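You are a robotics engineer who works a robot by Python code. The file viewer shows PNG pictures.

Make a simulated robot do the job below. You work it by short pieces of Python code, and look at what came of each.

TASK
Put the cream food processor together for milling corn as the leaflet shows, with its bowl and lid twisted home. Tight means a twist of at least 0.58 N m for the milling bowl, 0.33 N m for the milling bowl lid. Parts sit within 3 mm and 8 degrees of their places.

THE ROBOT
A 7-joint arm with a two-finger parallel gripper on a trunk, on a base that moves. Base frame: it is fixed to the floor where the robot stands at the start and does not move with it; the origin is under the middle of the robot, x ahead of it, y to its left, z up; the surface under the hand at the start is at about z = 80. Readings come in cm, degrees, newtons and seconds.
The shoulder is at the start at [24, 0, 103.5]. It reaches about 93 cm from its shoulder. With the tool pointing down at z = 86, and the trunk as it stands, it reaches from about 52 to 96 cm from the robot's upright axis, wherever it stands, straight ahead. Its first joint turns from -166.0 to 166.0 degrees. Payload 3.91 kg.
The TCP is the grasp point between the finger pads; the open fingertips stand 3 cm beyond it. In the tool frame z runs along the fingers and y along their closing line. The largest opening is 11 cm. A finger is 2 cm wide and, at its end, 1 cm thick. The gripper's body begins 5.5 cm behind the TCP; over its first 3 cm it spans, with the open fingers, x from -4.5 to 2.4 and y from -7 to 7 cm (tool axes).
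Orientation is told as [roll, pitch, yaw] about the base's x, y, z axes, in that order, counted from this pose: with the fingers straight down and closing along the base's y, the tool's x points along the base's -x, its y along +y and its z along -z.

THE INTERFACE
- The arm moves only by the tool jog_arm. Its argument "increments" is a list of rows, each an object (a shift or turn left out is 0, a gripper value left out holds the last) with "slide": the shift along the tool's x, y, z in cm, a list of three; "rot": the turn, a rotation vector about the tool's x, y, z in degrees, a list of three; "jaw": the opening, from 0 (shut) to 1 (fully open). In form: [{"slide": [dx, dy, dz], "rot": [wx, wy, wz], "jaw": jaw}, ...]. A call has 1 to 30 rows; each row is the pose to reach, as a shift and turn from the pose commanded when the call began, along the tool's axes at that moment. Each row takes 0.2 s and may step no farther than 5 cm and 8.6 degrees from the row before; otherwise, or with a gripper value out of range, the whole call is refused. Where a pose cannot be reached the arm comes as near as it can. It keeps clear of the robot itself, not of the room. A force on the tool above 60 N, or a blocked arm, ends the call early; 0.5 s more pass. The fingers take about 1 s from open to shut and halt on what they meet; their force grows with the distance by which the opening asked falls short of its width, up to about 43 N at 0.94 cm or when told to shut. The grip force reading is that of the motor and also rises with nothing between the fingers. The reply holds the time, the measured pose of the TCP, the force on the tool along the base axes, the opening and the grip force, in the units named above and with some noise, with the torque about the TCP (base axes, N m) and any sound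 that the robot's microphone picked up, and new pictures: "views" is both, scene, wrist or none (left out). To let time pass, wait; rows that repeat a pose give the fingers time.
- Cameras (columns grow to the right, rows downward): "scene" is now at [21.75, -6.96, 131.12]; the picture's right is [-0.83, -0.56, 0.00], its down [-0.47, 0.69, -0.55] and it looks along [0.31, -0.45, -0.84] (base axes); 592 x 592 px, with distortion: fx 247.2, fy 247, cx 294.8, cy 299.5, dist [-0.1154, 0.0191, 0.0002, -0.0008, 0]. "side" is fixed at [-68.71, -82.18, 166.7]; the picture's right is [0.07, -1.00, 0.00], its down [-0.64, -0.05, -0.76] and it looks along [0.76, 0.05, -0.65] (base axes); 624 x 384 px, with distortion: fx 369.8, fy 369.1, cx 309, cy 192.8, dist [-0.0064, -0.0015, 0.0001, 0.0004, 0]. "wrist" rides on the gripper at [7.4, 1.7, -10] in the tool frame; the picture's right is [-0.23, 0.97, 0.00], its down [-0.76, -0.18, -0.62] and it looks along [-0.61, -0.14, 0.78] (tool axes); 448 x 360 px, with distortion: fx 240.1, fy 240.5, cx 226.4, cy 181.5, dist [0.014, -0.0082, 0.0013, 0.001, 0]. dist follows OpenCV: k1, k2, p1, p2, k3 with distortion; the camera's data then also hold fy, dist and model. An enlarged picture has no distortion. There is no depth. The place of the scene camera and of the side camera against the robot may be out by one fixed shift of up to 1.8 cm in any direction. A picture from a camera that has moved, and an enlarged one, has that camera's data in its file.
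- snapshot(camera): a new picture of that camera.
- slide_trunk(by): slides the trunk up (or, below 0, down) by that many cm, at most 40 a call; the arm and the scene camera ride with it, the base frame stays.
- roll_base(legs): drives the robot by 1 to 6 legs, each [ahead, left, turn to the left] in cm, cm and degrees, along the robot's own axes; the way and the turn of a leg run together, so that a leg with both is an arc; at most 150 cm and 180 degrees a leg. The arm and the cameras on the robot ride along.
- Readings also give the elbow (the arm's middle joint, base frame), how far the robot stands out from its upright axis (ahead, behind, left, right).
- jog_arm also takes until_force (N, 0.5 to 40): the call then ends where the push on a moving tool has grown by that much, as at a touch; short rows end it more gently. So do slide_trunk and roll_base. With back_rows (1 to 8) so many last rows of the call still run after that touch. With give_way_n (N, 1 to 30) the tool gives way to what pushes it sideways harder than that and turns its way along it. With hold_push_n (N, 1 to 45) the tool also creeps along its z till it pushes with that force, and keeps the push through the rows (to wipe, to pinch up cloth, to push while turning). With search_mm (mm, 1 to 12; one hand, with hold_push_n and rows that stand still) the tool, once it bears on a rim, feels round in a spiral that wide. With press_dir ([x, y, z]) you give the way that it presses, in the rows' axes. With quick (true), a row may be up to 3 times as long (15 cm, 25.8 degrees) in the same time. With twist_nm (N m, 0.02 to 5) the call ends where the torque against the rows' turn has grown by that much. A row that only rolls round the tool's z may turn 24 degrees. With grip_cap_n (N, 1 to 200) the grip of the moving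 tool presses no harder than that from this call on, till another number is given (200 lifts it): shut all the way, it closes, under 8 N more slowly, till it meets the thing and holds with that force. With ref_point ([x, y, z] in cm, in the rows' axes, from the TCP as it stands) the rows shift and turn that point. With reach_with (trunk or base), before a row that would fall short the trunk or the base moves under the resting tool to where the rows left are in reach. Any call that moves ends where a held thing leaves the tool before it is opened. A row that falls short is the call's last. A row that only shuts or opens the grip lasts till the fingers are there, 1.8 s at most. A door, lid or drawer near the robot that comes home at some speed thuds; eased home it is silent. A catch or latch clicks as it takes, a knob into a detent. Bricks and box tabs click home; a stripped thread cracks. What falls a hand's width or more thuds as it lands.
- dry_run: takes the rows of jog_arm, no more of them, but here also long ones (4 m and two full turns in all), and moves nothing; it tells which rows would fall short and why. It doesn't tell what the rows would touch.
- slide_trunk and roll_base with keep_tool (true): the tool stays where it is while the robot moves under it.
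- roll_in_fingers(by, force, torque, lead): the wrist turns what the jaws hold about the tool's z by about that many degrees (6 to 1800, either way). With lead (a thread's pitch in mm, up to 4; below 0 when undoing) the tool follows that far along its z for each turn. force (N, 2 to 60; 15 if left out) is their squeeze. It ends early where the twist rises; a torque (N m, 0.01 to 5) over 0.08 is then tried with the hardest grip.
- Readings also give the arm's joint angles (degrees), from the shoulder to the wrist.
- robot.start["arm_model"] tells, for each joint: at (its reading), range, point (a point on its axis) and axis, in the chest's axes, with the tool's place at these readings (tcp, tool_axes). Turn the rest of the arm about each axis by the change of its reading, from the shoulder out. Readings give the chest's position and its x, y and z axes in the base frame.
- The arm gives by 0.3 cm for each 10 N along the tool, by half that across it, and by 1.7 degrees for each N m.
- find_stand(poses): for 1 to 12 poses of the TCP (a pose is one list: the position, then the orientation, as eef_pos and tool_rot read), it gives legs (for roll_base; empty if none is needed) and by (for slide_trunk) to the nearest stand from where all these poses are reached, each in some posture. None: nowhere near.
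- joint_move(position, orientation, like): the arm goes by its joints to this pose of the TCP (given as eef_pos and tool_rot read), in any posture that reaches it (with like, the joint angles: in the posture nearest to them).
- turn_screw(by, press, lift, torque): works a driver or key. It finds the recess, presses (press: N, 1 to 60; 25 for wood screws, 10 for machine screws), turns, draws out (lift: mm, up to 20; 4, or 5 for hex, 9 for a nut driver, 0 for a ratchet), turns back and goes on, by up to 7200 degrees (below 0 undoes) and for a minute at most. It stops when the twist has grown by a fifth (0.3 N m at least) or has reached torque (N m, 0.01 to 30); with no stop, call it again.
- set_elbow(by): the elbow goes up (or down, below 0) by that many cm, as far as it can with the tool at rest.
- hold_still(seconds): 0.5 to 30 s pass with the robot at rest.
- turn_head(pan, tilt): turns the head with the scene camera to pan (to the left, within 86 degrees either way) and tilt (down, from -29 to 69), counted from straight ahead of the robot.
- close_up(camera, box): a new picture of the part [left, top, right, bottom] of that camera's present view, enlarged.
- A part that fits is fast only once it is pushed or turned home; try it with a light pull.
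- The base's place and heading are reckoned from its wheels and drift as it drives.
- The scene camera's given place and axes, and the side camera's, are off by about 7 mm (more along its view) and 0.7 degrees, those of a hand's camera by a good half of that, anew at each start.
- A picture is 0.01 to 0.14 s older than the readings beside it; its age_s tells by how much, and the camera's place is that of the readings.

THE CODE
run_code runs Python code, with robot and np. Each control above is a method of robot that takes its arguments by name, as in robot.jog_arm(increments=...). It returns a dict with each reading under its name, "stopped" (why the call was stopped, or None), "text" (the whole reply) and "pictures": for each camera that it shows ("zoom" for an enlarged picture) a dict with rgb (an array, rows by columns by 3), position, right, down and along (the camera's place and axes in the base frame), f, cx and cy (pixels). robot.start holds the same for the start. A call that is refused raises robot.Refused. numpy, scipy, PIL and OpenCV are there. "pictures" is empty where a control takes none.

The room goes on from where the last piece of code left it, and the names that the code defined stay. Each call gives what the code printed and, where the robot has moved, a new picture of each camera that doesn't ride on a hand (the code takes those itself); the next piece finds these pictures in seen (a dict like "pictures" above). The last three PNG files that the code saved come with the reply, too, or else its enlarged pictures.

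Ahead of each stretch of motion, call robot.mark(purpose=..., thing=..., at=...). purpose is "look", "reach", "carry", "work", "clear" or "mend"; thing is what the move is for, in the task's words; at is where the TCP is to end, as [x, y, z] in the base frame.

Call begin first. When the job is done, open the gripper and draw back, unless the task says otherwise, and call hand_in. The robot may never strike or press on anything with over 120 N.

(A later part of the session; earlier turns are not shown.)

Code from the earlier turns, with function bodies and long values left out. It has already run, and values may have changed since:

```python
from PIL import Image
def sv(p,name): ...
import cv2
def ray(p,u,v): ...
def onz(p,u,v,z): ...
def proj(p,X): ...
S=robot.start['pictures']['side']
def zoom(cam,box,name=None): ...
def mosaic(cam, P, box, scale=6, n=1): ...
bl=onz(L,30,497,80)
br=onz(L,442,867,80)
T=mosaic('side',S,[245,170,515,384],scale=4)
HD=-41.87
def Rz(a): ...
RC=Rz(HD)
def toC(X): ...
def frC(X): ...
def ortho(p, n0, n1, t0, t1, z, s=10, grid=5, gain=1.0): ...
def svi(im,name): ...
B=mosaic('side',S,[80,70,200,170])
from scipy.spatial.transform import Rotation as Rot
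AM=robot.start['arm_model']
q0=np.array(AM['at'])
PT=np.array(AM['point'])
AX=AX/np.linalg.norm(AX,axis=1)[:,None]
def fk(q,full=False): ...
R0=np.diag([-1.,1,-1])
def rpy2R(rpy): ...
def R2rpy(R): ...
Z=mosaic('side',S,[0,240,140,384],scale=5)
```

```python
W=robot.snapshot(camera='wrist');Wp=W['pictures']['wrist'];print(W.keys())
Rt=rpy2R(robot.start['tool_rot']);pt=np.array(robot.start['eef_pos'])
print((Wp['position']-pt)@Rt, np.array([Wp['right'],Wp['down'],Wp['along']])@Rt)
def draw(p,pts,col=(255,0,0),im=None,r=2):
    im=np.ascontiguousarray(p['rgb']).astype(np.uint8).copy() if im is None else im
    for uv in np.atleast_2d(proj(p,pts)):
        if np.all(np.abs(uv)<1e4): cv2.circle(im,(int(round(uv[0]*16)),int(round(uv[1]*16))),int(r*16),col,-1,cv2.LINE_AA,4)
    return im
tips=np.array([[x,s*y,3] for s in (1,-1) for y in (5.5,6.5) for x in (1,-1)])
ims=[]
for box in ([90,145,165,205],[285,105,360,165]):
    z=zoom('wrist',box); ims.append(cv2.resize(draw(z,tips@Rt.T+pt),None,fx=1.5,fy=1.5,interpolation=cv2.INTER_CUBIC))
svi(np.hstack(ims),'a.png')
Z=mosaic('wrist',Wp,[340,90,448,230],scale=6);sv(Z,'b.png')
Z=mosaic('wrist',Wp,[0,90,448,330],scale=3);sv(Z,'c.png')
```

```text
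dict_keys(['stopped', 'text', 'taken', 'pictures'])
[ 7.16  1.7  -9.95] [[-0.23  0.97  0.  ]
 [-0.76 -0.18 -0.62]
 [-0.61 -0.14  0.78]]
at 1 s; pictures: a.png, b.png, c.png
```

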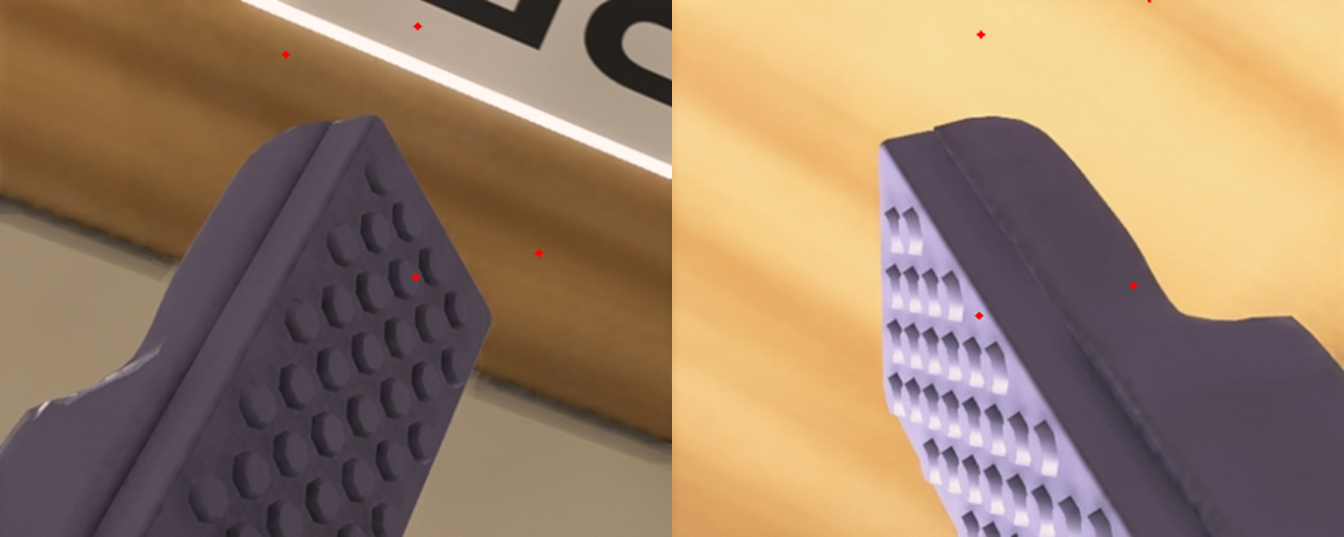

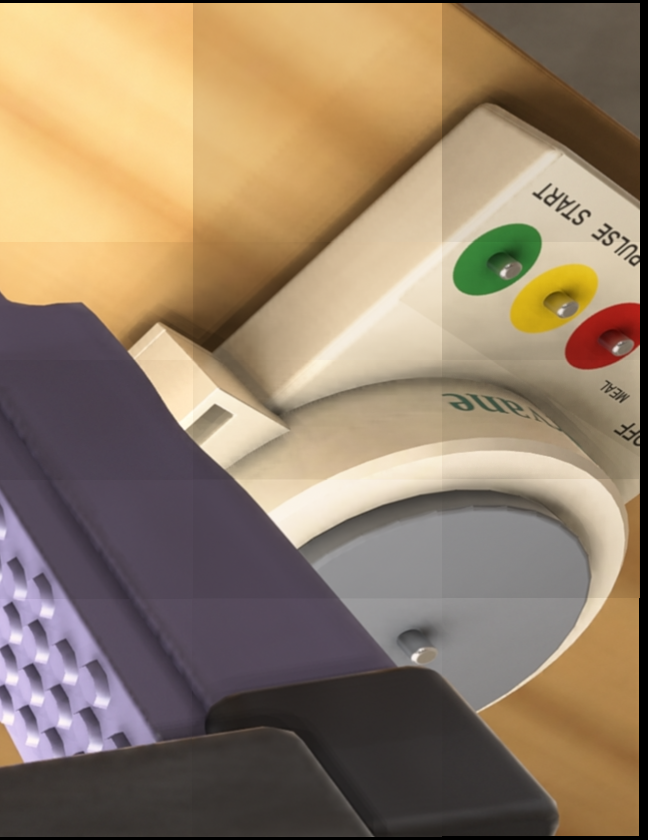

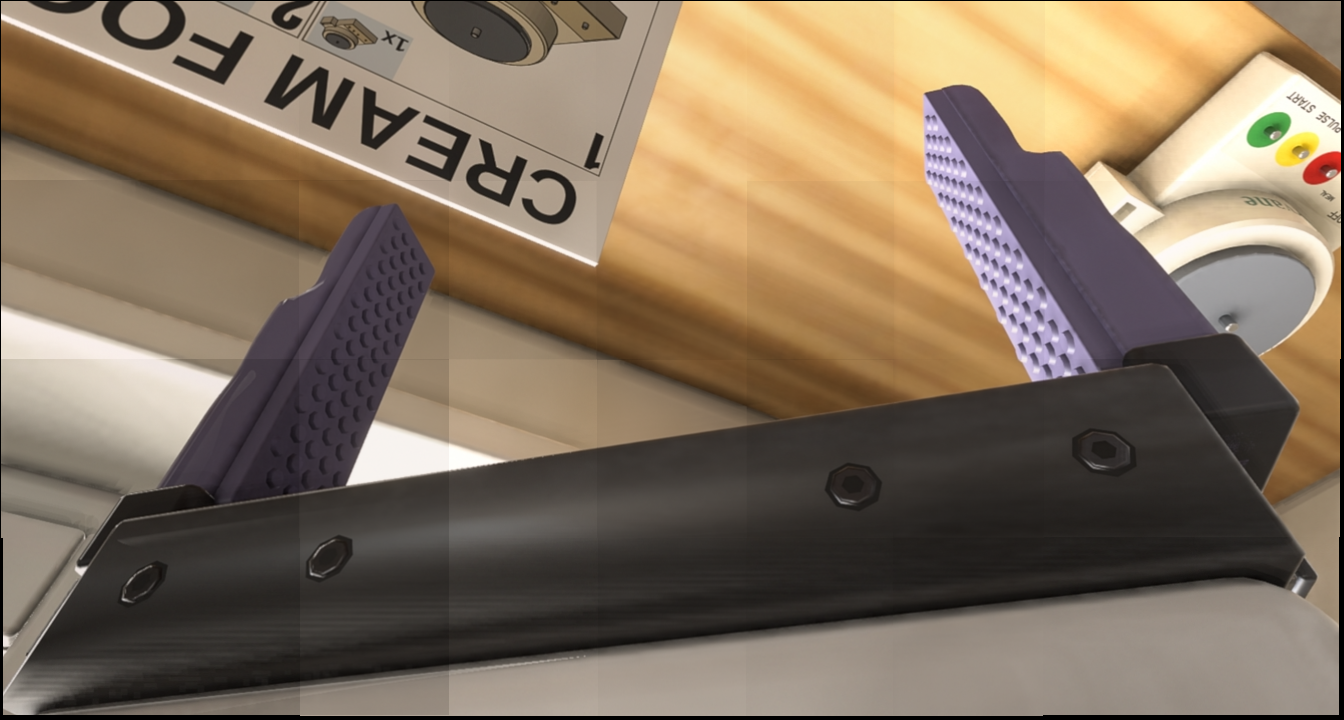

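```python
np.set_printoptions(precision=3,suppress=True,linewidth=150)
for i in range(4):
    w=robot.snapshot(camera='wrist');p=w['pictures']['wrist'];print(p['position'],p['right'],p['down'],p['along'],p['age_s'])
print(w['text'],w['taken'])
print(robot.start['pictures']['wrist']['position'],robot.start['pictures']['wrist']['along'])
zs=[zoom('wrist',box) for box in ([90,145,165,205],[285,105,360,165])]
print([{k:v for k,v in z.items() if k!='rgb'} for z in zs])
svi(np.hstack([cv2.resize(cv2.convertScaleAbs(z['rgb'],alpha=1.3),None,fx=2,fy=2,interpolation=cv2.INTER_CUBIC) for z in zs]),'a.png')
r=robot.dry_run(increments=[{'slide':[0,0,5]}]);print(r)
```

```text
[ 31.9  -30.97 125.32] [ 0.227  0.974 -0.001] [ 0.762 -0.177  0.623] [ 0.607 -0.142 -0.782] 0.054
[ 31.9  -30.97 125.32] [ 0.227  0.974 -0.001] [ 0.762 -0.177  0.623] [ 0.607 -0.142 -0.782] 0.054
[ 31.9  -30.97 125.32] [ 0.227  0.974 -0.001] [ 0.762 -0.177  0.623] [ 0.607 -0.142 -0.782] 0.054
[ 31.9  -30.97 125.32] [ 0.227  0.974 -0.001] [ 0.762 -0.177  0.623] [ 0.607 -0.142 -0.782] 0.054
taken 
[ 31.9  -30.97 125.32] [ 0.607 -0.142 -0.782]
[{'position': array([ 31.9 , -30.97, 125.32]), 'right': array([ 0.227,  0.974, -0.001]), 'down': array([ 0.762, -0.177,  0.623]), 'along': array([ 0.607, -0.142, -0.782]), 'f': 1437.9, 'cx': 815.6, 'cy': 218.3, 'age_s': 0.054}, {'position': array([ 31.9 , -30.97, 125.32]), 'right': array([ 0.227,  0.974, -0.001]), 'down': array([ 0.762, -0.177,  0.623]), 'along': array([ 0.607, -0.142, -0.782]), 'f': 1439.8, 'cx': -350.0, 'cy': 457.3, 'age_s': 0.054}]
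{'stopped': None, 'text': 'every row is in reach', 'every row is in reach': '', 'pictures': {}}
at 1 s; pictures: scene, side, a.png
```

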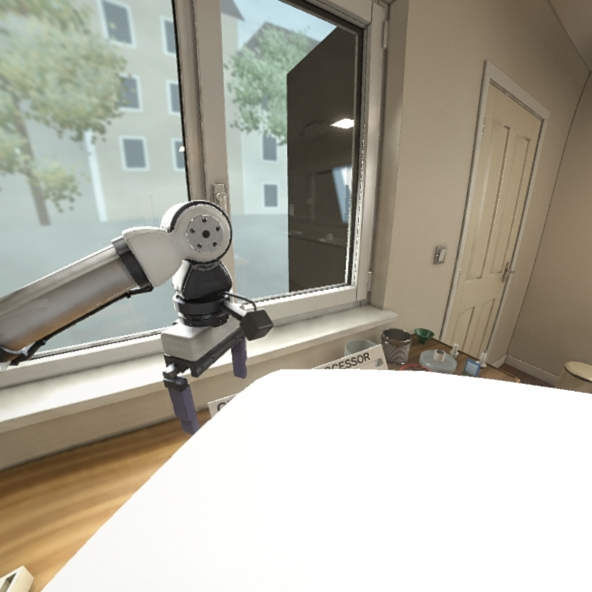

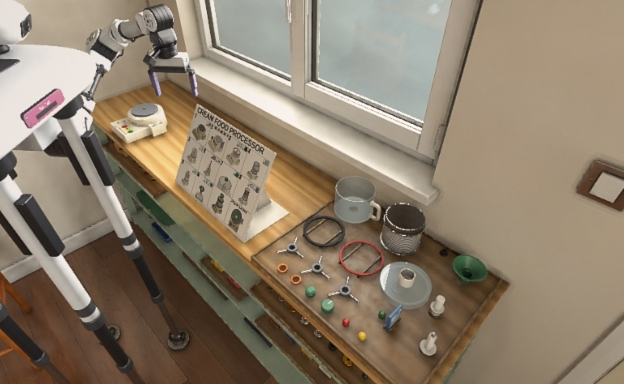

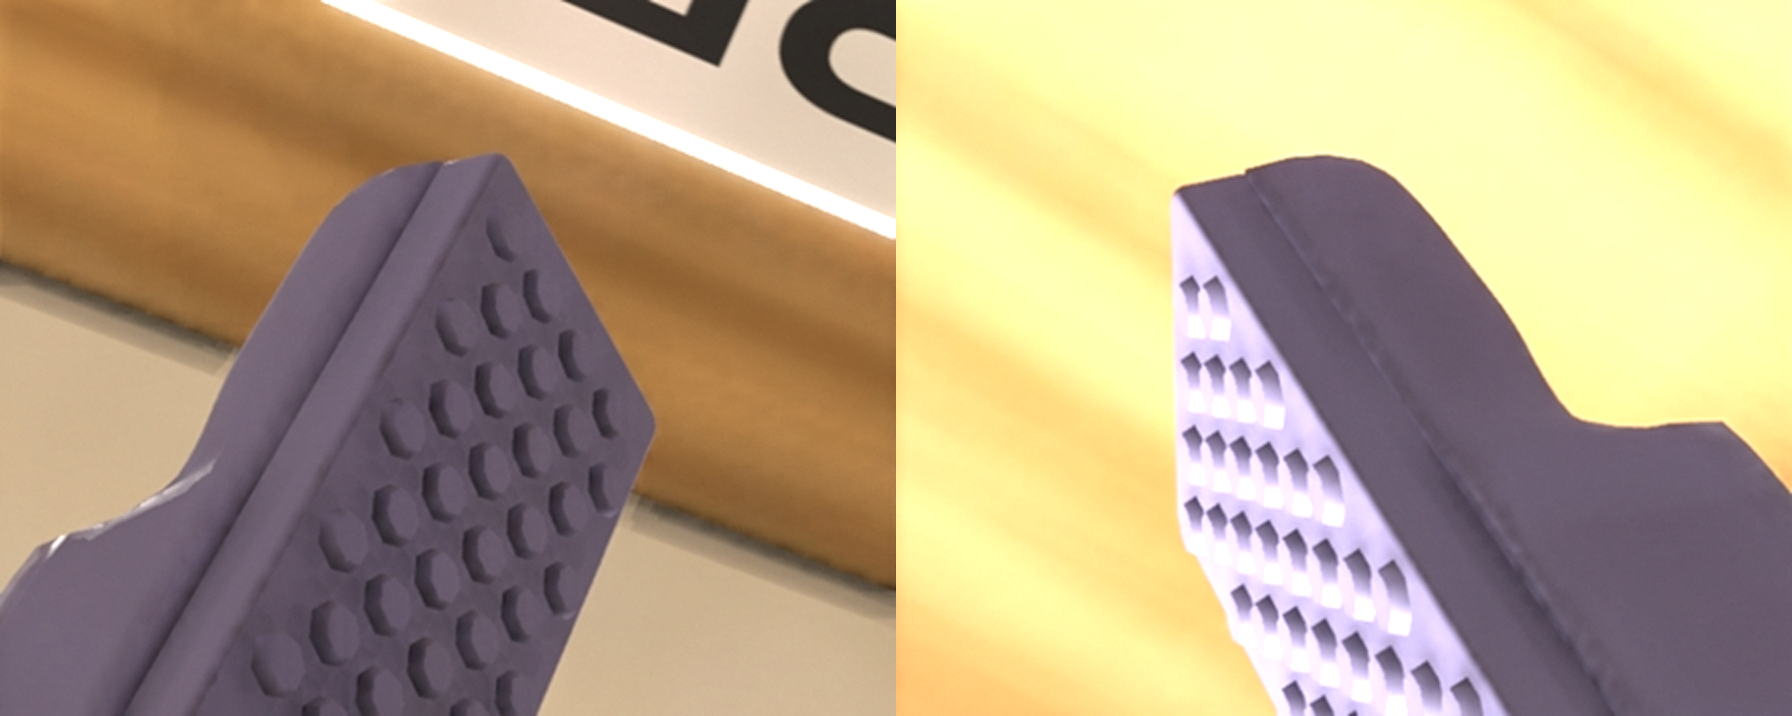

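```python
from scipy.optimize import least_squares
# camera axes in tool frame (nominal)
Rc=np.array([Wp['right'],Wp['down'],Wp['along']])@Rt
print(Rc)
obs=[(0,(503,150),(1,-5.5,3)),(0,(657,420),(-1,-5.5,3)),(1,(1176-896,188),(1,5.5,3)),(1,(1178-896,543),(-1,5.5,3))]
def nrm(z,uv,s=2): return np.array([((uv[0]+.5)/s-.5-z['cx'])/z['f'],((uv[1]+.5)/s-.5-z['cy'])/z['f']])
FO=[(nrm(zs[i],uv),np.array(X,float)) for i,uv,X in obs]
def res(a):
    out=[]
    for m,X in FO:
        X=X*np.array([a[3],1,1]);Y=Rc@(X-a[:3]);out+=list((Y[:2]/Y[2]-m)*1440)
    return out
s=least_squares(res,[7.4,1.7,-10,1]);print(s.x,s.fun)
def res2(a):
    out=[]
    for m,X in FO:
        X=X*np.array([a[3],1,1]);Y=Rot.from_rotvec(np.radians(a[4:7])).as_matrix()@Rc@(X-a[:3]);out+=list((Y[:2]/Y[2]-m)*1440)
    return out+list(a[4:7]/0.3)
s=least_squares(res2,[7.4,1.7,-10,1,0,0,0]);print(s.x,s.fun)
```

```text
[[-0.227  0.974  0.003]
 [-0.763 -0.176 -0.622]
 [-0.605 -0.143  0.783]]
[ 7.736  2.316 -9.974  0.979] [-0.621 -0.405  1.46   4.653 -1.863  0.655  1.306 -4.526]
[ 7.752  2.358 -9.951  0.979  0.128  0.098  0.227] [-0.933 -2.573  0.919  2.583 -1.241  2.527  1.426 -2.575  0.426  0.327  0.758]
at 1 s; pictures: none, as the robot has not moved
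```

```python
LOG=[]
class St: pass
st=St()
def upd(r):
    if 'eef_pos' in r:
        st.p=np.array(r['eef_pos'],float);st.R=rpy2R(r['tool_rot']);st.r=r
        st.base=np.array(r['robot x, y, heading']);st.q=np.array(r['joint angles']);st.open=r['opening']
        LOG.append({k:v for k,v in r.items() if k not in('pictures','text')})
    return r
upd(robot.start)
def brief(r):
    keys=['time','stopped','tool_rot','ft_force','moment','opening','grip_force','joint angles','robot x, y, heading']
    print('posC',toC(r['eef_pos']),'elbowC',toC(r['elbow']).round(0),' '.join('%s=%s'%(k,r[k]) for k in keys if k in r))
    known=set(keys+['eef_pos','elbow','text','pictures','trunk travel left (down, up)','stands out','chest position','chest axes','head pan, tilt'])
    ex={k:v for k,v in r.items() if k not in known}
    if ex: print('   ',ex)
def Rdown(yawC,tilt=0):
    # tool down, yaw in counter frame (0: camera toward the robot, closing along t); tilt>0 swings the fingers away from the camera side
    return Rz(HD+yawC)@R0@Rot.from_euler('y',-tilt,degrees=True).as_matrix()
def rows_for(ps,Rs,jaws=None):
    rows=[]
    for i,(p,R) in enumerate(zip(ps,Rs)):
        row={'slide':[float(x) for x in st.R.T@(p-st.p)],'rot':[float(x) for x in Rot.from_matrix(st.R.T@R).as_rotvec(degrees=True)]}
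        if jaws is not None and jaws[i] is not None: row['jaw']=float(jaws[i])
        rows.append(row)
    return rows
def plan(wps,R=None,step=4.0,rstep=7.5,rad=5.0,rspan=(0,1),turn=None):
    # rounded polyline through wps (base frame), turning to R on the way; eased ends
    P=[st.p]+[np.asarray(w,float) for w in wps]
    pts=[P[0]]
    for i in range(1,len(P)-1):
        a,b,c=P[i-1],P[i],P[i+1];la,lc=np.linalg.norm(b-a),np.linalg.norm(c-b)
        r_=min(rad,la*0.5,lc*0.5);A=b+(a-b)*r_/max(la,1e-9);Cc=b+(c-b)*r_/max(lc,1e-9)
        for u in np.linspace(0,1,12): pts.append((1-u)**2*A+2*u*(1-u)*b+u*u*Cc)
    pts.append(P[-1]);pts=np.array(pts)
    s=np.r_[0,np.cumsum(np.linalg.norm(np.diff(pts,axis=0),axis=1)+1e-9)];Ltot=s[-1]
    R=st.R if R is None else R
    rv=Rot.from_matrix(R@st.R.T).as_rotvec();ang=np.degrees(np.linalg.norm(rv))
    if turn is not None and ang>1 and np.sign(rv[2])!=np.sign(turn): rv=rv*(ang-360)/ang;ang=360-ang
    u=np.linspace(0,1,801);w=np.clip((u-rspan[0])/(rspan[1]-rspan[0]),0,1)
    c=np.r_[0,np.cumsum(np.maximum(np.diff(u)*Ltot/step,np.diff(w)*ang/rstep))]
    n=int(np.ceil(c[-1]))+(1 if c[-1]>1.5 else 0);n=max(n,1)
    v=np.ones(n)
    if n>2: v[0]=v[-1]=0.5
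    k=np.cumsum(v)/v.sum()*c[-1];uu=np.interp(k,c,u);ww=np.interp(uu,u,w)
    ps=np.stack([np.interp(uu*Ltot,s,pts[:,j]) for j in range(3)],1)
    Rs=[Rot.from_rotvec(rv*x).as_matrix()@st.R for x in ww]
    return ps,Rs
def go(wps,R=None,jaw=None,dry=False,step=4.0,rstep=7.5,rad=5.0,rspan=(0,1),turn=None,jaw_at=0,quiet=False,**kw):
    if np.ndim(wps)==1: wps=[wps]
    ps,Rs=plan(wps,R,step,rstep,rad,rspan,turn)
    jaws=[(jaw/11. if (jaw is not None and i>=jaw_at*len(ps)) else None) for i in range(len(ps))]
    if dry:
        r=robot.dry_run(increments=rows_for(ps[:30],Rs[:30]));print(len(ps),'rows:',r['text']);return r
    for i in range(0,len(ps),30):
        r=upd(robot.jog_arm(increments=rows_for(ps[i:i+30],Rs[i:i+30],jaws[i:i+30]),**kw))
        if r['stopped']: break
    if not quiet: brief(r)
    return r
def drive(nC,tC,head,**kw):
    tgt=frC([nC,tC,0])[:2];d=tgt-st.base[:2];h=st.base[2];dh=head-h
    # a leg with way and turn is an arc: undo the chord's turn
    th=np.radians(dh);dl=Rz(-h)[:2,:2]@d
    if abs(th)>1e-3 and ARC:
        V=np.array([[np.sin(th),-(1-np.cos(th))],[1-np.cos(th),np.sin(th)]])/th;dl=np.linalg.solve(V,dl)
    r=upd(robot.roll_base(legs=[[float(dl[0]),float(dl[1]),float(dh)]],**kw));brief(r);print('baseC',toC([*st.base[:2],0])[:2],st.base[2]);return r
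ARC=True
def mark(purpose,thing,at): robot.mark(purpose=purpose,thing=thing,at=[float(x) for x in at])
# my own IK, for planning
def ik(p,R,base,trunk,qs):
    Rb=Rz(base[2]);ch=np.array([base[0],base[1],0])+Rb@np.array([13.7,0.1,103.64+trunk])
    pl=Rb.T@(p-ch);Rl=Rb.T@R;lo,hi=np.array(AM['range']).T
    def f(q):
        a,b=fk(q);return np.r_[a-pl,Rot.from_matrix(b@Rl.T).as_rotvec()*30,(q-qs)*0.003]
    s=least_squares(f,np.clip(qs,lo+1,hi-1),bounds=(lo,hi));_,_,pts=fk(s.x,True)
    return s.x.round(0),np.linalg.norm(s.fun[:6]).round(2),toC(ch+Rb@pts[3]).round(0)
for tr in (0,10):
  for pC,y,b in (([53.5,-82.5,84.5],-90,(0,-32,-84)),([53.5,-82.5,114],-60,(0,-32,-84)),([45,55,88],90,(0,2,3)),([45,55,114],60,(0,2,3)),([56,58,122],45,(0,2,3))):
    print(tr,pC,ik(frC(pC),Rdown(y),[*frC([b[0],b[1],0])[:2],b[2]],tr,np.array([30,115,45,90,40,80,0.])))
```

```text
0 [53.5, -82.5, 84.5] (array([-50.,  90.,  88., 105.,  90.,  92., 172.]), np.float64(0.73), array([ 54., -46., 104.]))
0 [53.5, -82.5, 114] (array([-43., 111.,  66.,  83.,  70., 115., 149.]), np.float64(0.0), array([ 51., -50., 118.]))
0 [45, 55, 88] (array([-64., 102.,  90., 112.,  79.,  85.,  87.]), np.float64(0.0), array([  9.,  53., 111.]))
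0 [45, 55, 114] (array([-57., 111.,  63.,  91.,  66., 115., 120.]), np.float64(0.0), array([ 13.,  52., 118.]))
0 [56, 58, 122] (array([-35., 124.,  79.,  56.,  65., 115., 149.]), np.float64(1.1), array([ 26.,  47., 124.]))
10 [53.5, -82.5, 84.5] (array([-47.,  94., 106., 103.,  90.,  73., 172.]), np.float64(0.56), array([ 54., -48., 115.]))
10 [53.5, -82.5, 114] (array([-45.,  99.,  67.,  94.,  79., 112., 145.]), np.float64(0.0), array([ 53., -49., 120.]))
10 [45, 55, 88] (array([-60., 104., 108., 112.,  83.,  69.,  86.]), np.float64(0.0), array([ 11.,  54., 121.]))
10 [45, 55, 114] (array([-57.,  95.,  63., 103.,  78., 115., 115.]), np.float64(0.0), array([ 13.,  54., 119.]))
10 [56, 58, 122] (array([-38., 109.,  69.,  72.,  77., 115., 140.]), np.float64(0.0), array([ 24.,  52., 127.]))
at 1 s; pictures: none, as the robot has not moved
```

```python
mark('reach','green button',frC([53.5,-82.5,84.5]))
r=upd(robot.slide_trunk(by=12,keep_tool=True));brief(r)
r=drive(0,-32,-84)
r=upd(robot.turn_head(pan=0,tilt=30))
print(r['text'])
```

```text
posC [ 50.999   1.758 115.18 ] elbowC [ 45.  37. 129.] time=3.8 stopped=None tool_rot=[0.1, -0.1, 0.0] ft_force=[0.7, 0.5, 0.0] moment=[0.0, 0.0, 0.01] opening=11.0 grip_force=0.1 joint angles=[-1.3, 108.9, 66.3, 121.4, 61.3, 98.9, 53.5] robot x, y, heading=[0.25, -0.09, 0.1]
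posC [ 48.877 -41.572 115.33 ] elbowC [ 63. -10. 129.] time=10.2 stopped=stopped in leg 1: the robot was blocked (the scanner: something stands in the base's way); the commanded pose is now the measured one tool_rot=[0.0, -0.1, -35.0] ft_force=[-0.1, -1.1, -0.7] moment=[0.02, 0.01, 0.0] opening=11.0 grip_force=0.1 joint angles=[-1.3, 108.9, 66.2, 121.4, 61.2, 99.0, 53.6] robot x, y, heading=[-4.65, -14.06, -35.0]
    {'stops so far': 1, 'stopped in leg 1': "the robot was blocked (the scanner: something stands in the base's way); the commanded pose is now the measured one"}
baseC [  5.922 -13.574] -35.0
time: 12.0
eef_pos: [8.65, -63.58, 115.33]
tool_rot: [0.0, -0.1, -35.0]
ft_force: [-0.1, -0.7, -0.3]
moment: [-0.03, 0.02, -0.01]
opening: 11.0
grip_force: 0.1
joint angles: [-1.3, 108.9, 66.2, 121.4, 61.2, 99.0, 53.6]
elbow: [40.9, -49.45, 128.68]
trunk travel left (down, up): [-66.9, 1.3]
robot x, y, heading: [-4.65, -14.06, -35.0]
stands out: [65.3, 34.0, 34.0, 39.7]
chest position: [6.9, -22.31, 115.43]
chest axes: [[0.818, -0.5752, 0.0], [0.5752, 0.818, 0.0], [0.0, 0.0, 1.0]]
head pan, tilt: [0.0, 30.0]
stops so far: 1
at 12 s; pictures: scene, side
```

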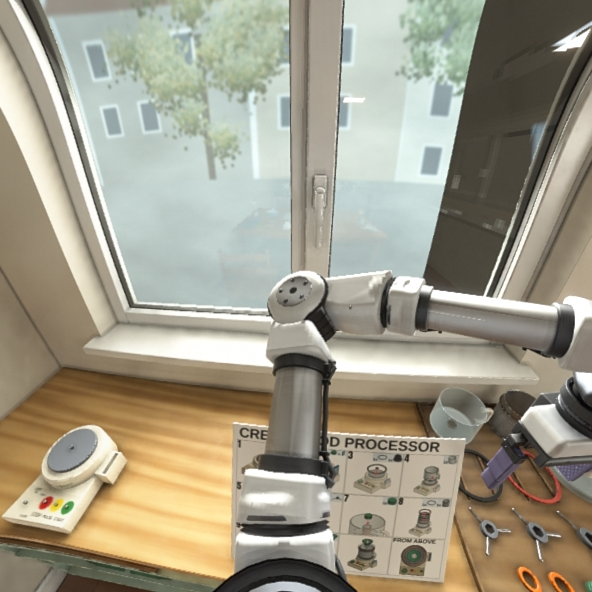

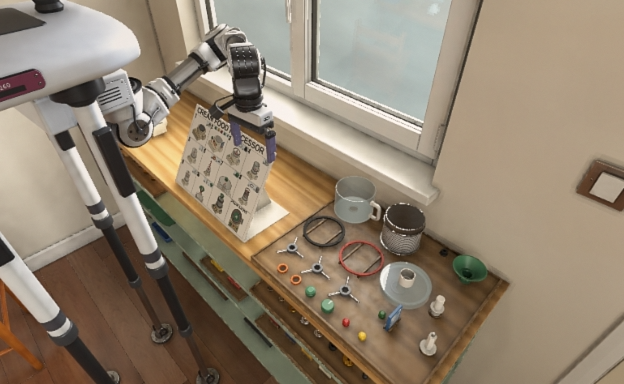

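```python
H1=seen['scene']
L2=mosaic('scene',H1,[320,420,480,592]); sv(L2,'a.png')
B2=mosaic('scene',H1,[0,415,135,545]); sv(B2,'b.png')
w=robot.snapshot(camera='wrist')['pictures']['wrist'];W1=w;sv(w,'c.png')
print((w['position']-st.p)@st.R)
print(np.array([w['right'],w['down'],w['along']])@st.R)
```

```text
[ 7.368  1.848 -9.903]
[[-0.228  0.974  0.002]
 [-0.763 -0.178 -0.622]
 [-0.605 -0.143  0.783]]
at 12 s; pictures: a.png, b.png, c.png
```

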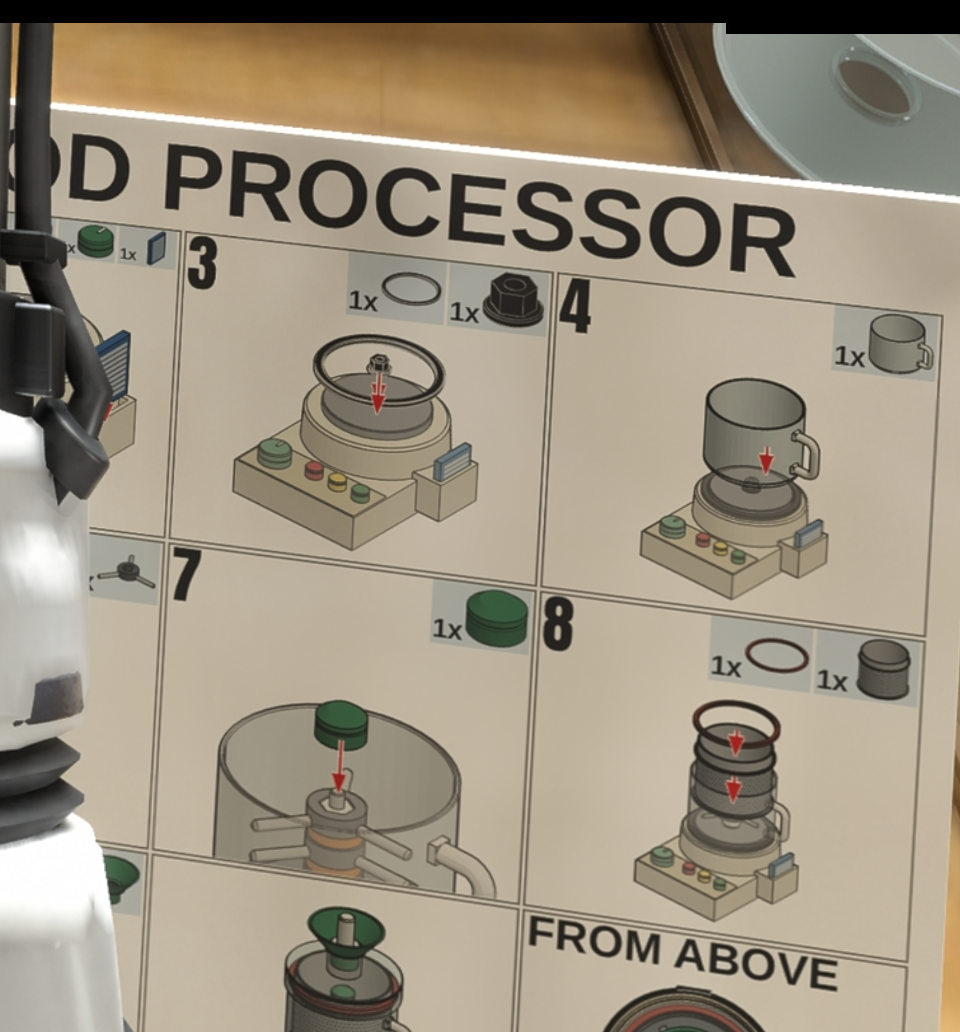

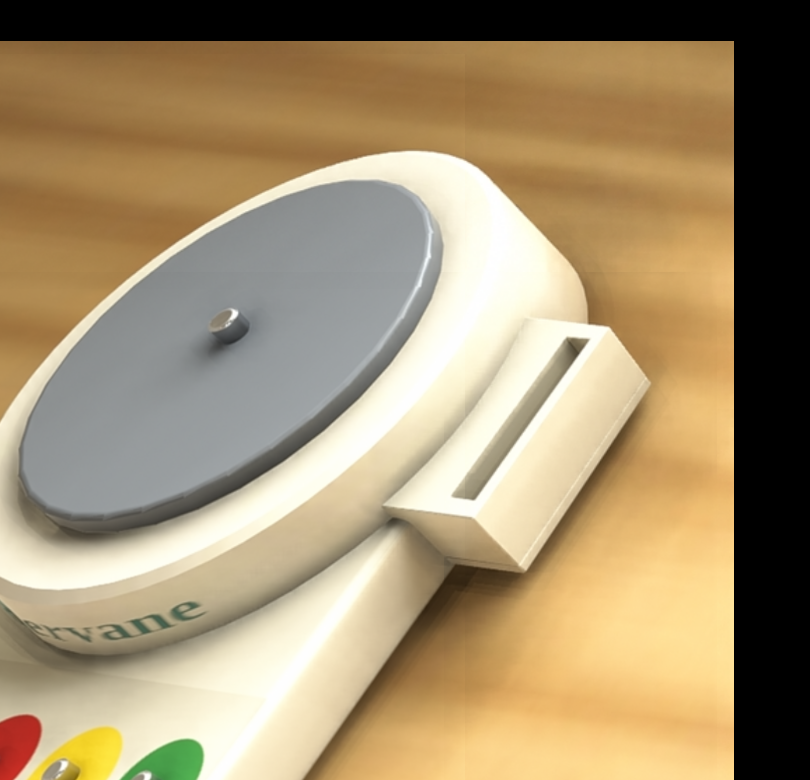

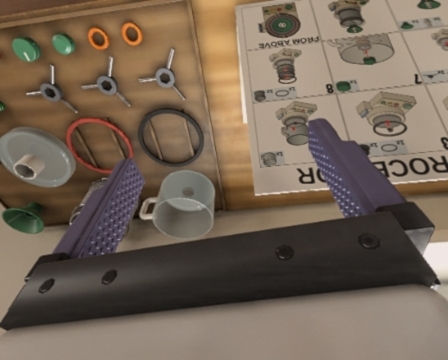

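```python
def undbox(P,box):
    l,t,r_,b=box;pts=[]
    for u,v in ((l,t),(r_,t),(l,b),(r_,b)):
        o,d=ray(P,u,v);pts.append([P['cx']+P['f']*(d@P['right'])/(d@P['along']),P['cy']+P['f']*(d@P['down'])/(d@P['along'])])
    pts=np.array(pts);return [*pts.min(0),*pts.max(0)]
def KR(c): return np.array([[c['f'],0,c['cx']],[0,c['f'],c['cy']],[0,0,1]])@np.array([c['right'],c['down'],c['along']])
def mosaic(cam,P,box,scale=6,n=1):
    W,H=P['rgb'].shape[1],P['rgb'].shape[0];tw,th=W/scale,H/scale
    l,t,rr,b=box;l=max(l,0);t=max(t,0);rr=min(rr,W);b=min(b,H)
    ul,ut,ur,ub=undbox(P,[l,t,rr,b])
    cd=dict(position=P['position'],right=P['right'],down=P['down'],along=P['along'],f=P['f']*scale,cx=(P['cx']-ul)*scale,cy=(P['cy']-ut)*scale)
    CW,CH=int((ur-ul)*scale),int((ub-ut)*scale)
    acc=np.zeros((CH,CW,3),np.float32);wt=np.zeros((CH,CW,1),np.float32)
    def lin(a,b_,w,M):
        if b_-a<=w: return [np.clip((a+b_-w)/2,0,M-w)]
        return np.linspace(a,b_-w,int(np.ceil((b_-a-w)/(w*0.7)))+1)
    for y in lin(t,b,th,H):
        for x in lin(l,rr,tw,W):
            for k in range(n):
                z=zoom(cam,[x,y,x+tw,y+th]);h,w=z['rgb'].shape[:2]
                Hm=KR(cd)@np.linalg.inv(KR(z))
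                im=cv2.warpPerspective(z['rgb'].astype(np.float32),Hm,(CW,CH),flags=cv2.INTER_CUBIC)
                m=np.minimum.outer(np.minimum(np.arange(h),h-1-np.arange(h)),np.minimum(np.arange(w),w-1-np.arange(w))).astype(np.float32)
                m=cv2.warpPerspective(np.clip(m-2,0,None),Hm,(CW,CH))[...,None]
                acc+=im*m;wt+=m
    cd['rgb']=np.clip(acc/np.maximum(wt,1e-6),0,255).astype(np.uint8)
    return cd
sv(mosaic('scene',H1,[335,520,450,592]),'a.png')
H1b=mosaic('scene',H1,[400,340,592,470],scale=5);sv(H1b,'b.png')
Sb=mosaic('side',S,[320,140,500,300],scale=5);sv(Sb,'c.png')
```

```text
at 12 s; pictures: a.png, b.png, c.png
```

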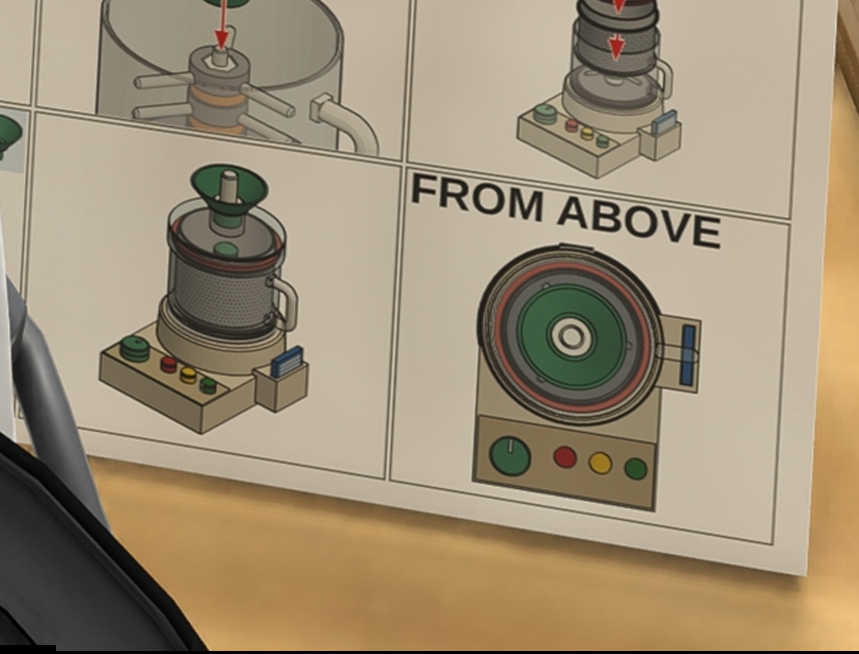

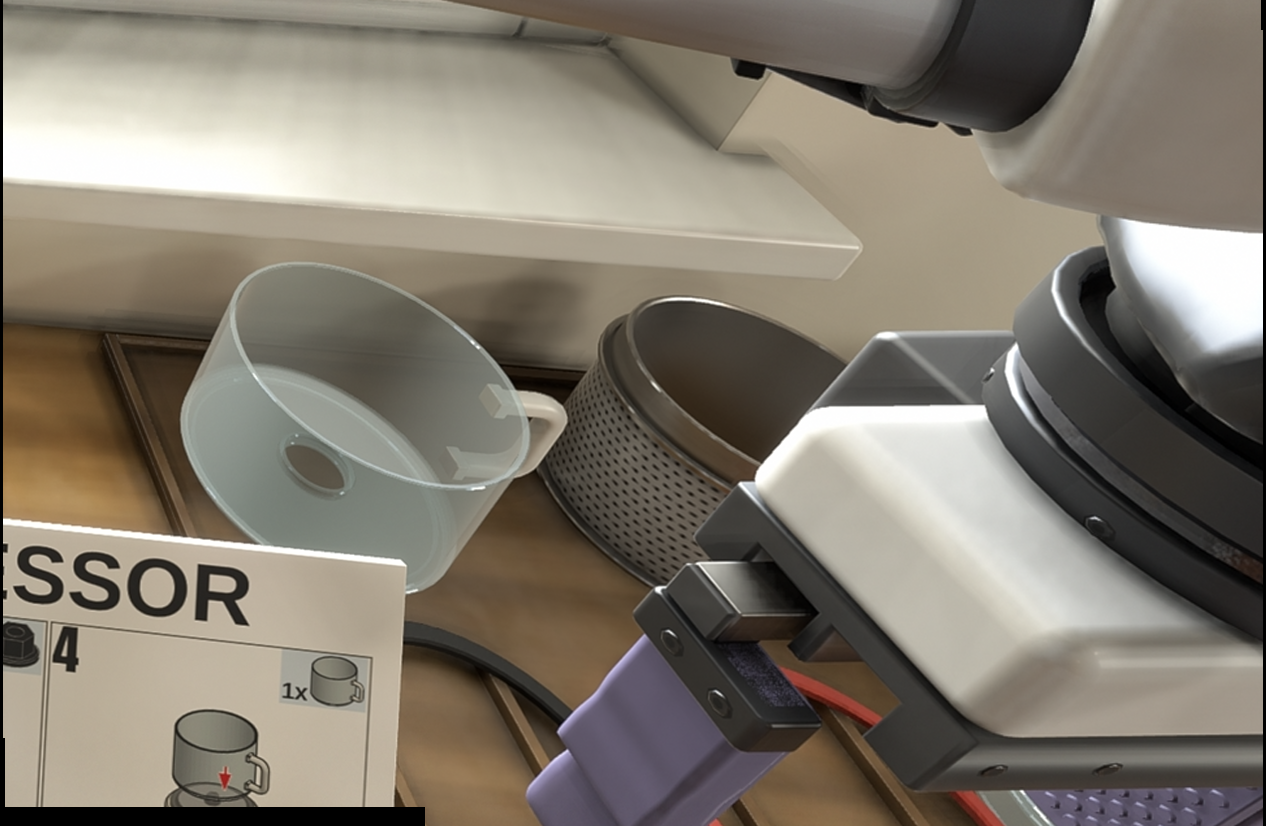

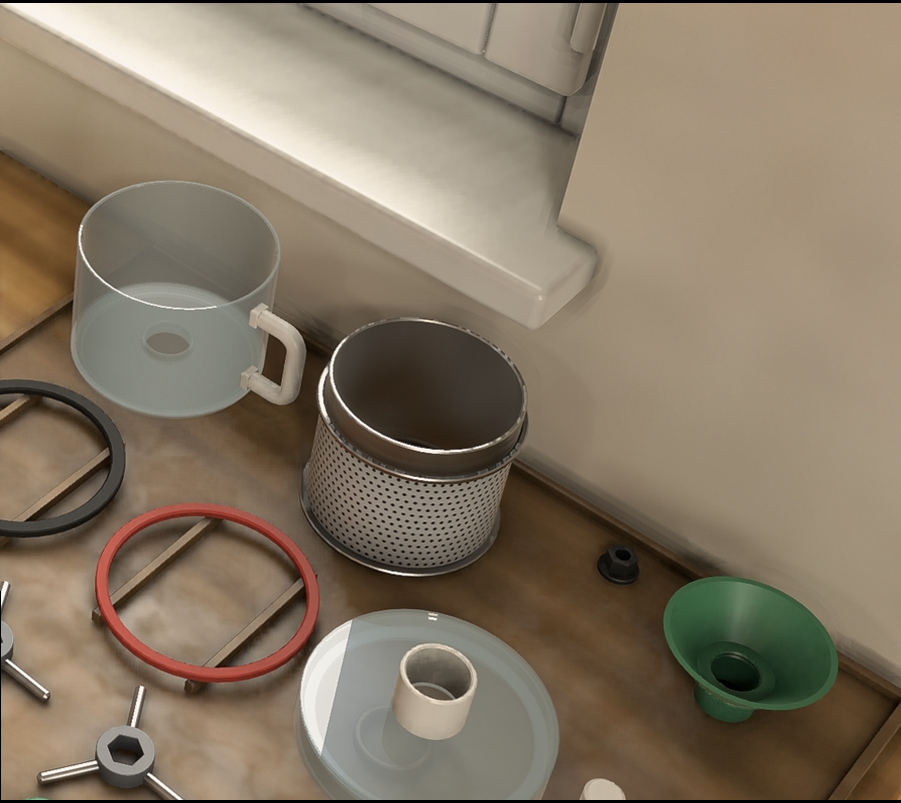

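```python
def tri(*obs):
    A=np.zeros((3,3));b=np.zeros(3);rs=[ray(p,*uv) for p,uv in obs]
    for o,d in rs:
        M=np.eye(3)-np.outer(d,d);A+=M;b+=M@o
    X=np.linalg.solve(A,b)
    return X,[round(float(np.linalg.norm(np.cross(X-o,d))),2) for o,d in rs]
for nme,a,b in (('sill top',(862,246),(541,297)),('sill bot',(838,278),(534,329)),('hole',(316,465),(168,343)),('reveal',(719,150),(558,224))):
    X,e=tri((H1b,a),(Sb,b));print(nme,toC(X),e)
for nme,a,b in (('shaft',(224,321),(381,219)),('slotFL',(452,497),(425,335)),('slotBR',(591,339),(496,313))):
    X,e=tri((B2,a),(B,b));print(nme,toC(X),e)
def legs_to(nC,tC,head,n=None,bulge=1.5):
    tgt=frC([nC,tC,0])[:2];d=tgt-st.base[:2];h=st.base[2];dh=head-h;Ld=np.linalg.norm(d)
    if n is None:
        n=1
        while n<6 and Ld/n/2*np.tan(np.radians(abs(dh))/n/4)>bulge: n+=1
    legs=[]
    for i in range(n):
        th=np.radians(dh/n);dl=Rz(-(h+dh*i/n))[:2,:2]@d/n
        if abs(th)>1e-4:
            V=np.array([[np.sin(th),-(1-np.cos(th))],[1-np.cos(th),np.sin(th)]])/th;dl=np.linalg.solve(V,dl)
        legs.append([float(dl[0]),float(dl[1]),float(dh/n)])
    return legs
def drive(nC,tC,head,n=None,bulge=1.5,**kw):
    r=upd(robot.roll_base(legs=legs_to(nC,tC,head,n,bulge),**kw));brief(r);print('baseC',toC([*st.base[:2],0])[:2],st.base[2]);return r
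print(legs_to(-2,-34,-82,n=1))
# simulate the single leg to see the bulge
def simleg(leg):
    p=st.base[:2].copy();h=st.base[2];out=[]
    for i in range(20):
        p=p+Rz(h+leg[2]/40)[:2,:2]@np.array(leg[:2])/20;h+=leg[2]/20;out.append(toC([*p,0])[0])
    return np.round(out,1)
print(simleg(legs_to(-2,-34,-82,n=1)[0]))
```

```text
sill top [ 83.145 -73.934  97.741] [0.38, 0.38]
sill bot [ 83.139 -74.054  95.386] [0.4, 0.4]
hole [ 78.684 -51.68   82.38 ] [0.48, 0.48]
reveal [ 88.904 -71.289  98.172] [0.27, 0.27]
shaft [53.447 44.346 93.398] [0.56, 0.56]
slotFL [51.408 36.497 88.179] [0.59, 0.59]
slotBR [56.215 35.384 88.524] [0.57, 0.57]
[[-1.794269919054455, -22.46370019379521, -47.0]]
[ 5.9  5.9  5.8  5.7  5.6  5.4  5.1  4.8  4.5  4.1  3.7  3.2  2.7  2.1  1.5  0.9  0.2 -0.5 -1.2 -2. ]
at 12 s; pictures: none, as the robot has not moved
```

```python
r=drive(-3,-35,-82,n=1)
w=robot.snapshot(camera='wrist')['pictures']['wrist'];W2=w;sv(w,'c.png')
print((w['position']-st.p)@st.R)
go([frC([53.5,-82.5,100])],Rdown(90),dry=True,turn=1)
```

```text
posC [  6.212 -85.709 115.24 ] elbowC [ 40. -74. 129.] time=15.0 stopped=None tool_rot=[-0.1, 0.0, -81.5] ft_force=[-0.4, -0.5, 0.0] moment=[-0.01, 0.02, 0.01] opening=11.0 grip_force=0.0 joint angles=[-1.3, 108.9, 66.2, 121.4, 61.2, 99.0, 53.6] robot x, y, heading=[-26.02, -24.32, -81.9]
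    {'stops so far': 1}
baseC [ -3.144 -35.477] -81.9
[  7.454   1.865 -10.023]
19 rows: every row is in reach
at 15 s; pictures: scene, side, c.png
```

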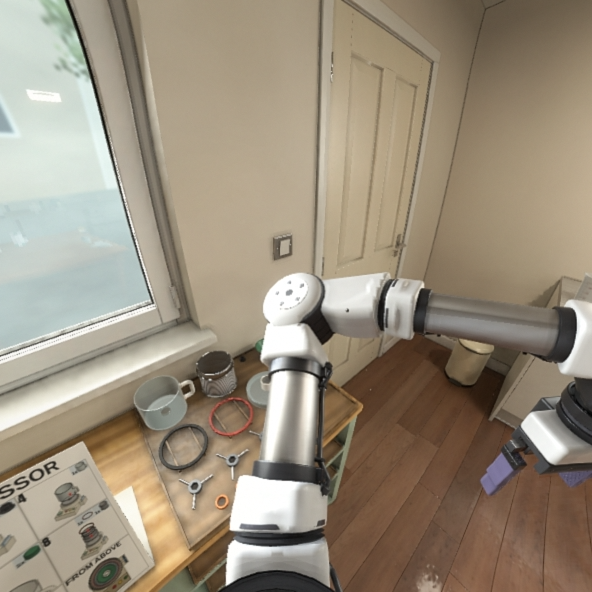

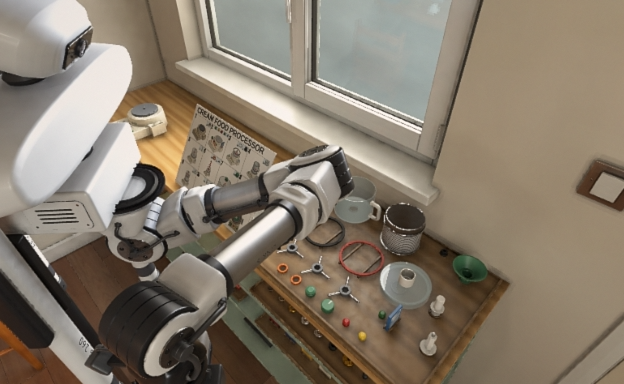

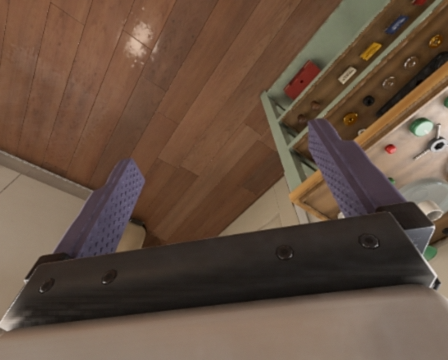

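```python
VIEWS=[]
def snap(name=None,tag=''):
    w=robot.snapshot(camera='wrist')['pictures']['wrist']
    w['tcp']=st.p.copy();w['Rt']=st.R.copy();w['q']=st.q.copy();w['base']=st.base.copy();w['open']=st.open;w['tag']=tag
    VIEWS.append(w)
    if name: sv(w,name)
    return w
r=go([frC([47,-82,104])],Rdown(45),jaw=3.8,turn=1)
W3=snap('a.png');print((W3['position']-st.p)@st.R)
M3=mosaic('wrist',W3,[0,0,448,270],scale=3);sv(M3,'b.png')
```

```text
posC [ 47.099 -81.854 104.26 ] elbowC [ 51. -46. 121.] time=18.0 stopped=None tool_rot=[0.3, 0.0, 3.2] ft_force=[-0.5, -0.6, 0.2] moment=[-0.02, -0.01, -0.03] opening=3.86 grip_force=0.0 joint angles=[-52.5, 97.0, 80.5, 113.4, 79.6, 95.8, 33.3] robot x, y, heading=[-26.03, -24.32, -81.9]
    {"joints allow a turn about the tool's z of": [140.0, -210.0], 'stops so far': 1}
[  7.485   1.613 -10.032]
at 18 s; pictures: scene, side, a.png, b.png
```

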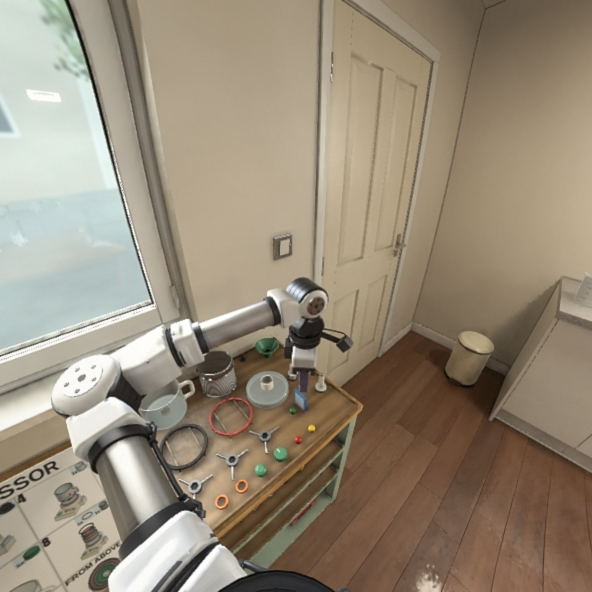

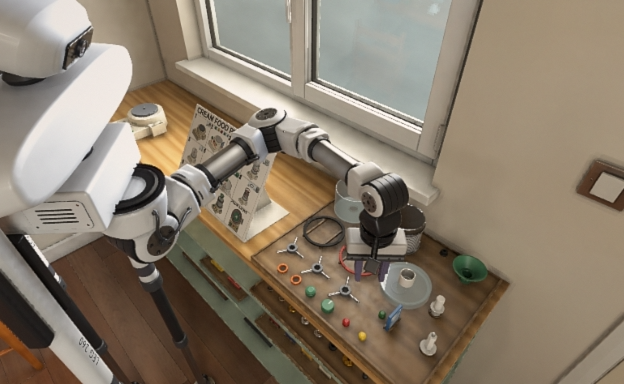

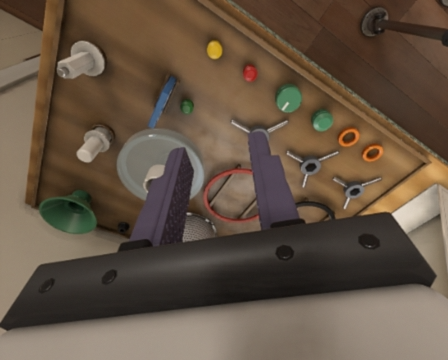

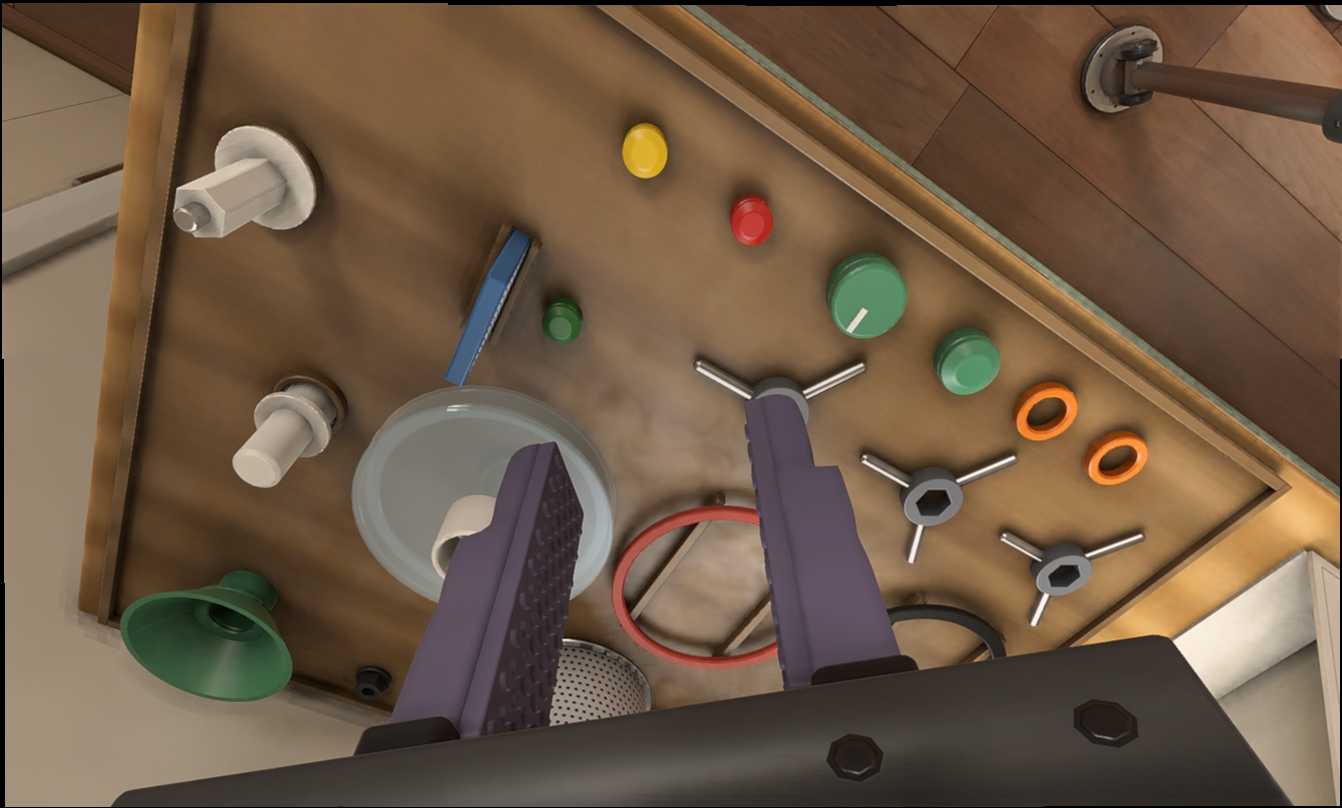

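```python
NOM=np.array([7.4,1.72,-10.0]);CAM=np.array([7.74,2.33,-9.96]);RC_nom=np.array([[-0.2277,0.9737,0.0],[-0.7625,-0.1783,-0.6219],[-0.6056,-0.1416,0.7831]])
for w in VIEWS+[]: print(np.array([w['right'],w['down'],w['along']])@w['Rt'])
def corr(p,w=None):
    # wrist picture with the mount's shift put right
    w=VIEWS[-1] if w is None else w
    q=dict(p);q['position']=np.asarray(p['position'])+w['Rt']@(CAM-NOM);return q
M3c=corr(M3)
for nme,a,b in (('green',(562,326),(549,574)),('yellow',(645,153),(468,659)),('red',(752,222),(403,604)),('knob',(867,301),(330,539)),('cap',(969,369),(261,478)),('spindle top',(187,218),(754,659)),('pusher top',(256,466),(783,513)),('card far',(455,383),(625,542)),('card near',(521,234),(579,593)),('coupling',(371,688),(797,323))):
    X,e=tri((M3c,a),(T,b));print(nme,toC(X),e)
def fkw(q,base,chest):
    a,b=fk(np.array(q));Rb=Rz(base[2]);return np.array(chest)+Rb@a,Rb@b
for l in LOG:
    a,b=fkw(l['joint angles'],l['robot x, y, heading'],l['chest position']);print(l['time'],np.array(l['eef_pos'])-a,R2rpy(b),l['tool_rot'],l['chest position'],l['robot x, y, heading'])
```

```text
[[-0.227  0.974  0.004]
 [-0.764 -0.175 -0.621]
 [-0.604 -0.144  0.784]]
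green [ 51.791 -83.792  85.496] [0.4, 0.4]
yellow [ 44.798 -83.703  83.749] [0.63, 0.63]
red [ 44.893 -78.544  83.057] [0.71, 0.71]
knob [ 45.408 -71.652  81.487] [0.73, 0.73]
cap [ 45.729 -64.539  80.385] [0.72, 0.72]
spindle top [ 53.242 -95.949  89.633] [0.28, 0.28]
pusher top [ 62.294 -92.128  89.593] [0.13, 0.13]
card far [ 54.213 -86.631  89.598] [0.23, 0.23]
card near [ 48.151 -86.921  90.99 ] [0.32, 0.32]
coupling [ 82.155 -83.356  83.127] [0.45, 0.45]
0.0 [-0.124 -0.007 -0.046] [-0.043  0.025  0.15 ] [0.1, -0.1, 0.0] [13.95, 0.03, 103.64] [0.25, -0.09, 0.1]
3.8 [-0.005 -0.011 -0.049] [-0.065  0.028  0.205] [0.1, -0.1, 0.0] [13.9, -0.03, 115.44] [0.25, -0.09, 0.1]
10.2 [-0.118 -0.052  0.056] [ -0.021   0.046 -35.043] [0.0, -0.1, -35.0] [6.9, -22.31, 115.43] [-4.65, -14.06, -35.0]
12.0 [-0.118 -0.052  0.056] [ -0.021   0.046 -35.043] [0.0, -0.1, -35.0] [6.9, -22.31, 115.43] [-4.65, -14.06, -35.0]
15.0 [ 0.109 -0.272 -0.094] [ -0.021   0.046 -81.943] [-0.1, 0.0, -81.5] [-23.87, -38.17, 115.49] [-26.02, -24.32, -81.9]
18.0 [0.445 0.063 0.008] [0.099 0.133 2.779] [0.3, 0.0, 3.2] [-23.88, -38.19, 115.49] [-26.03, -24.32, -81.9]
at 18 s; pictures: none, as the robot has not moved
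```

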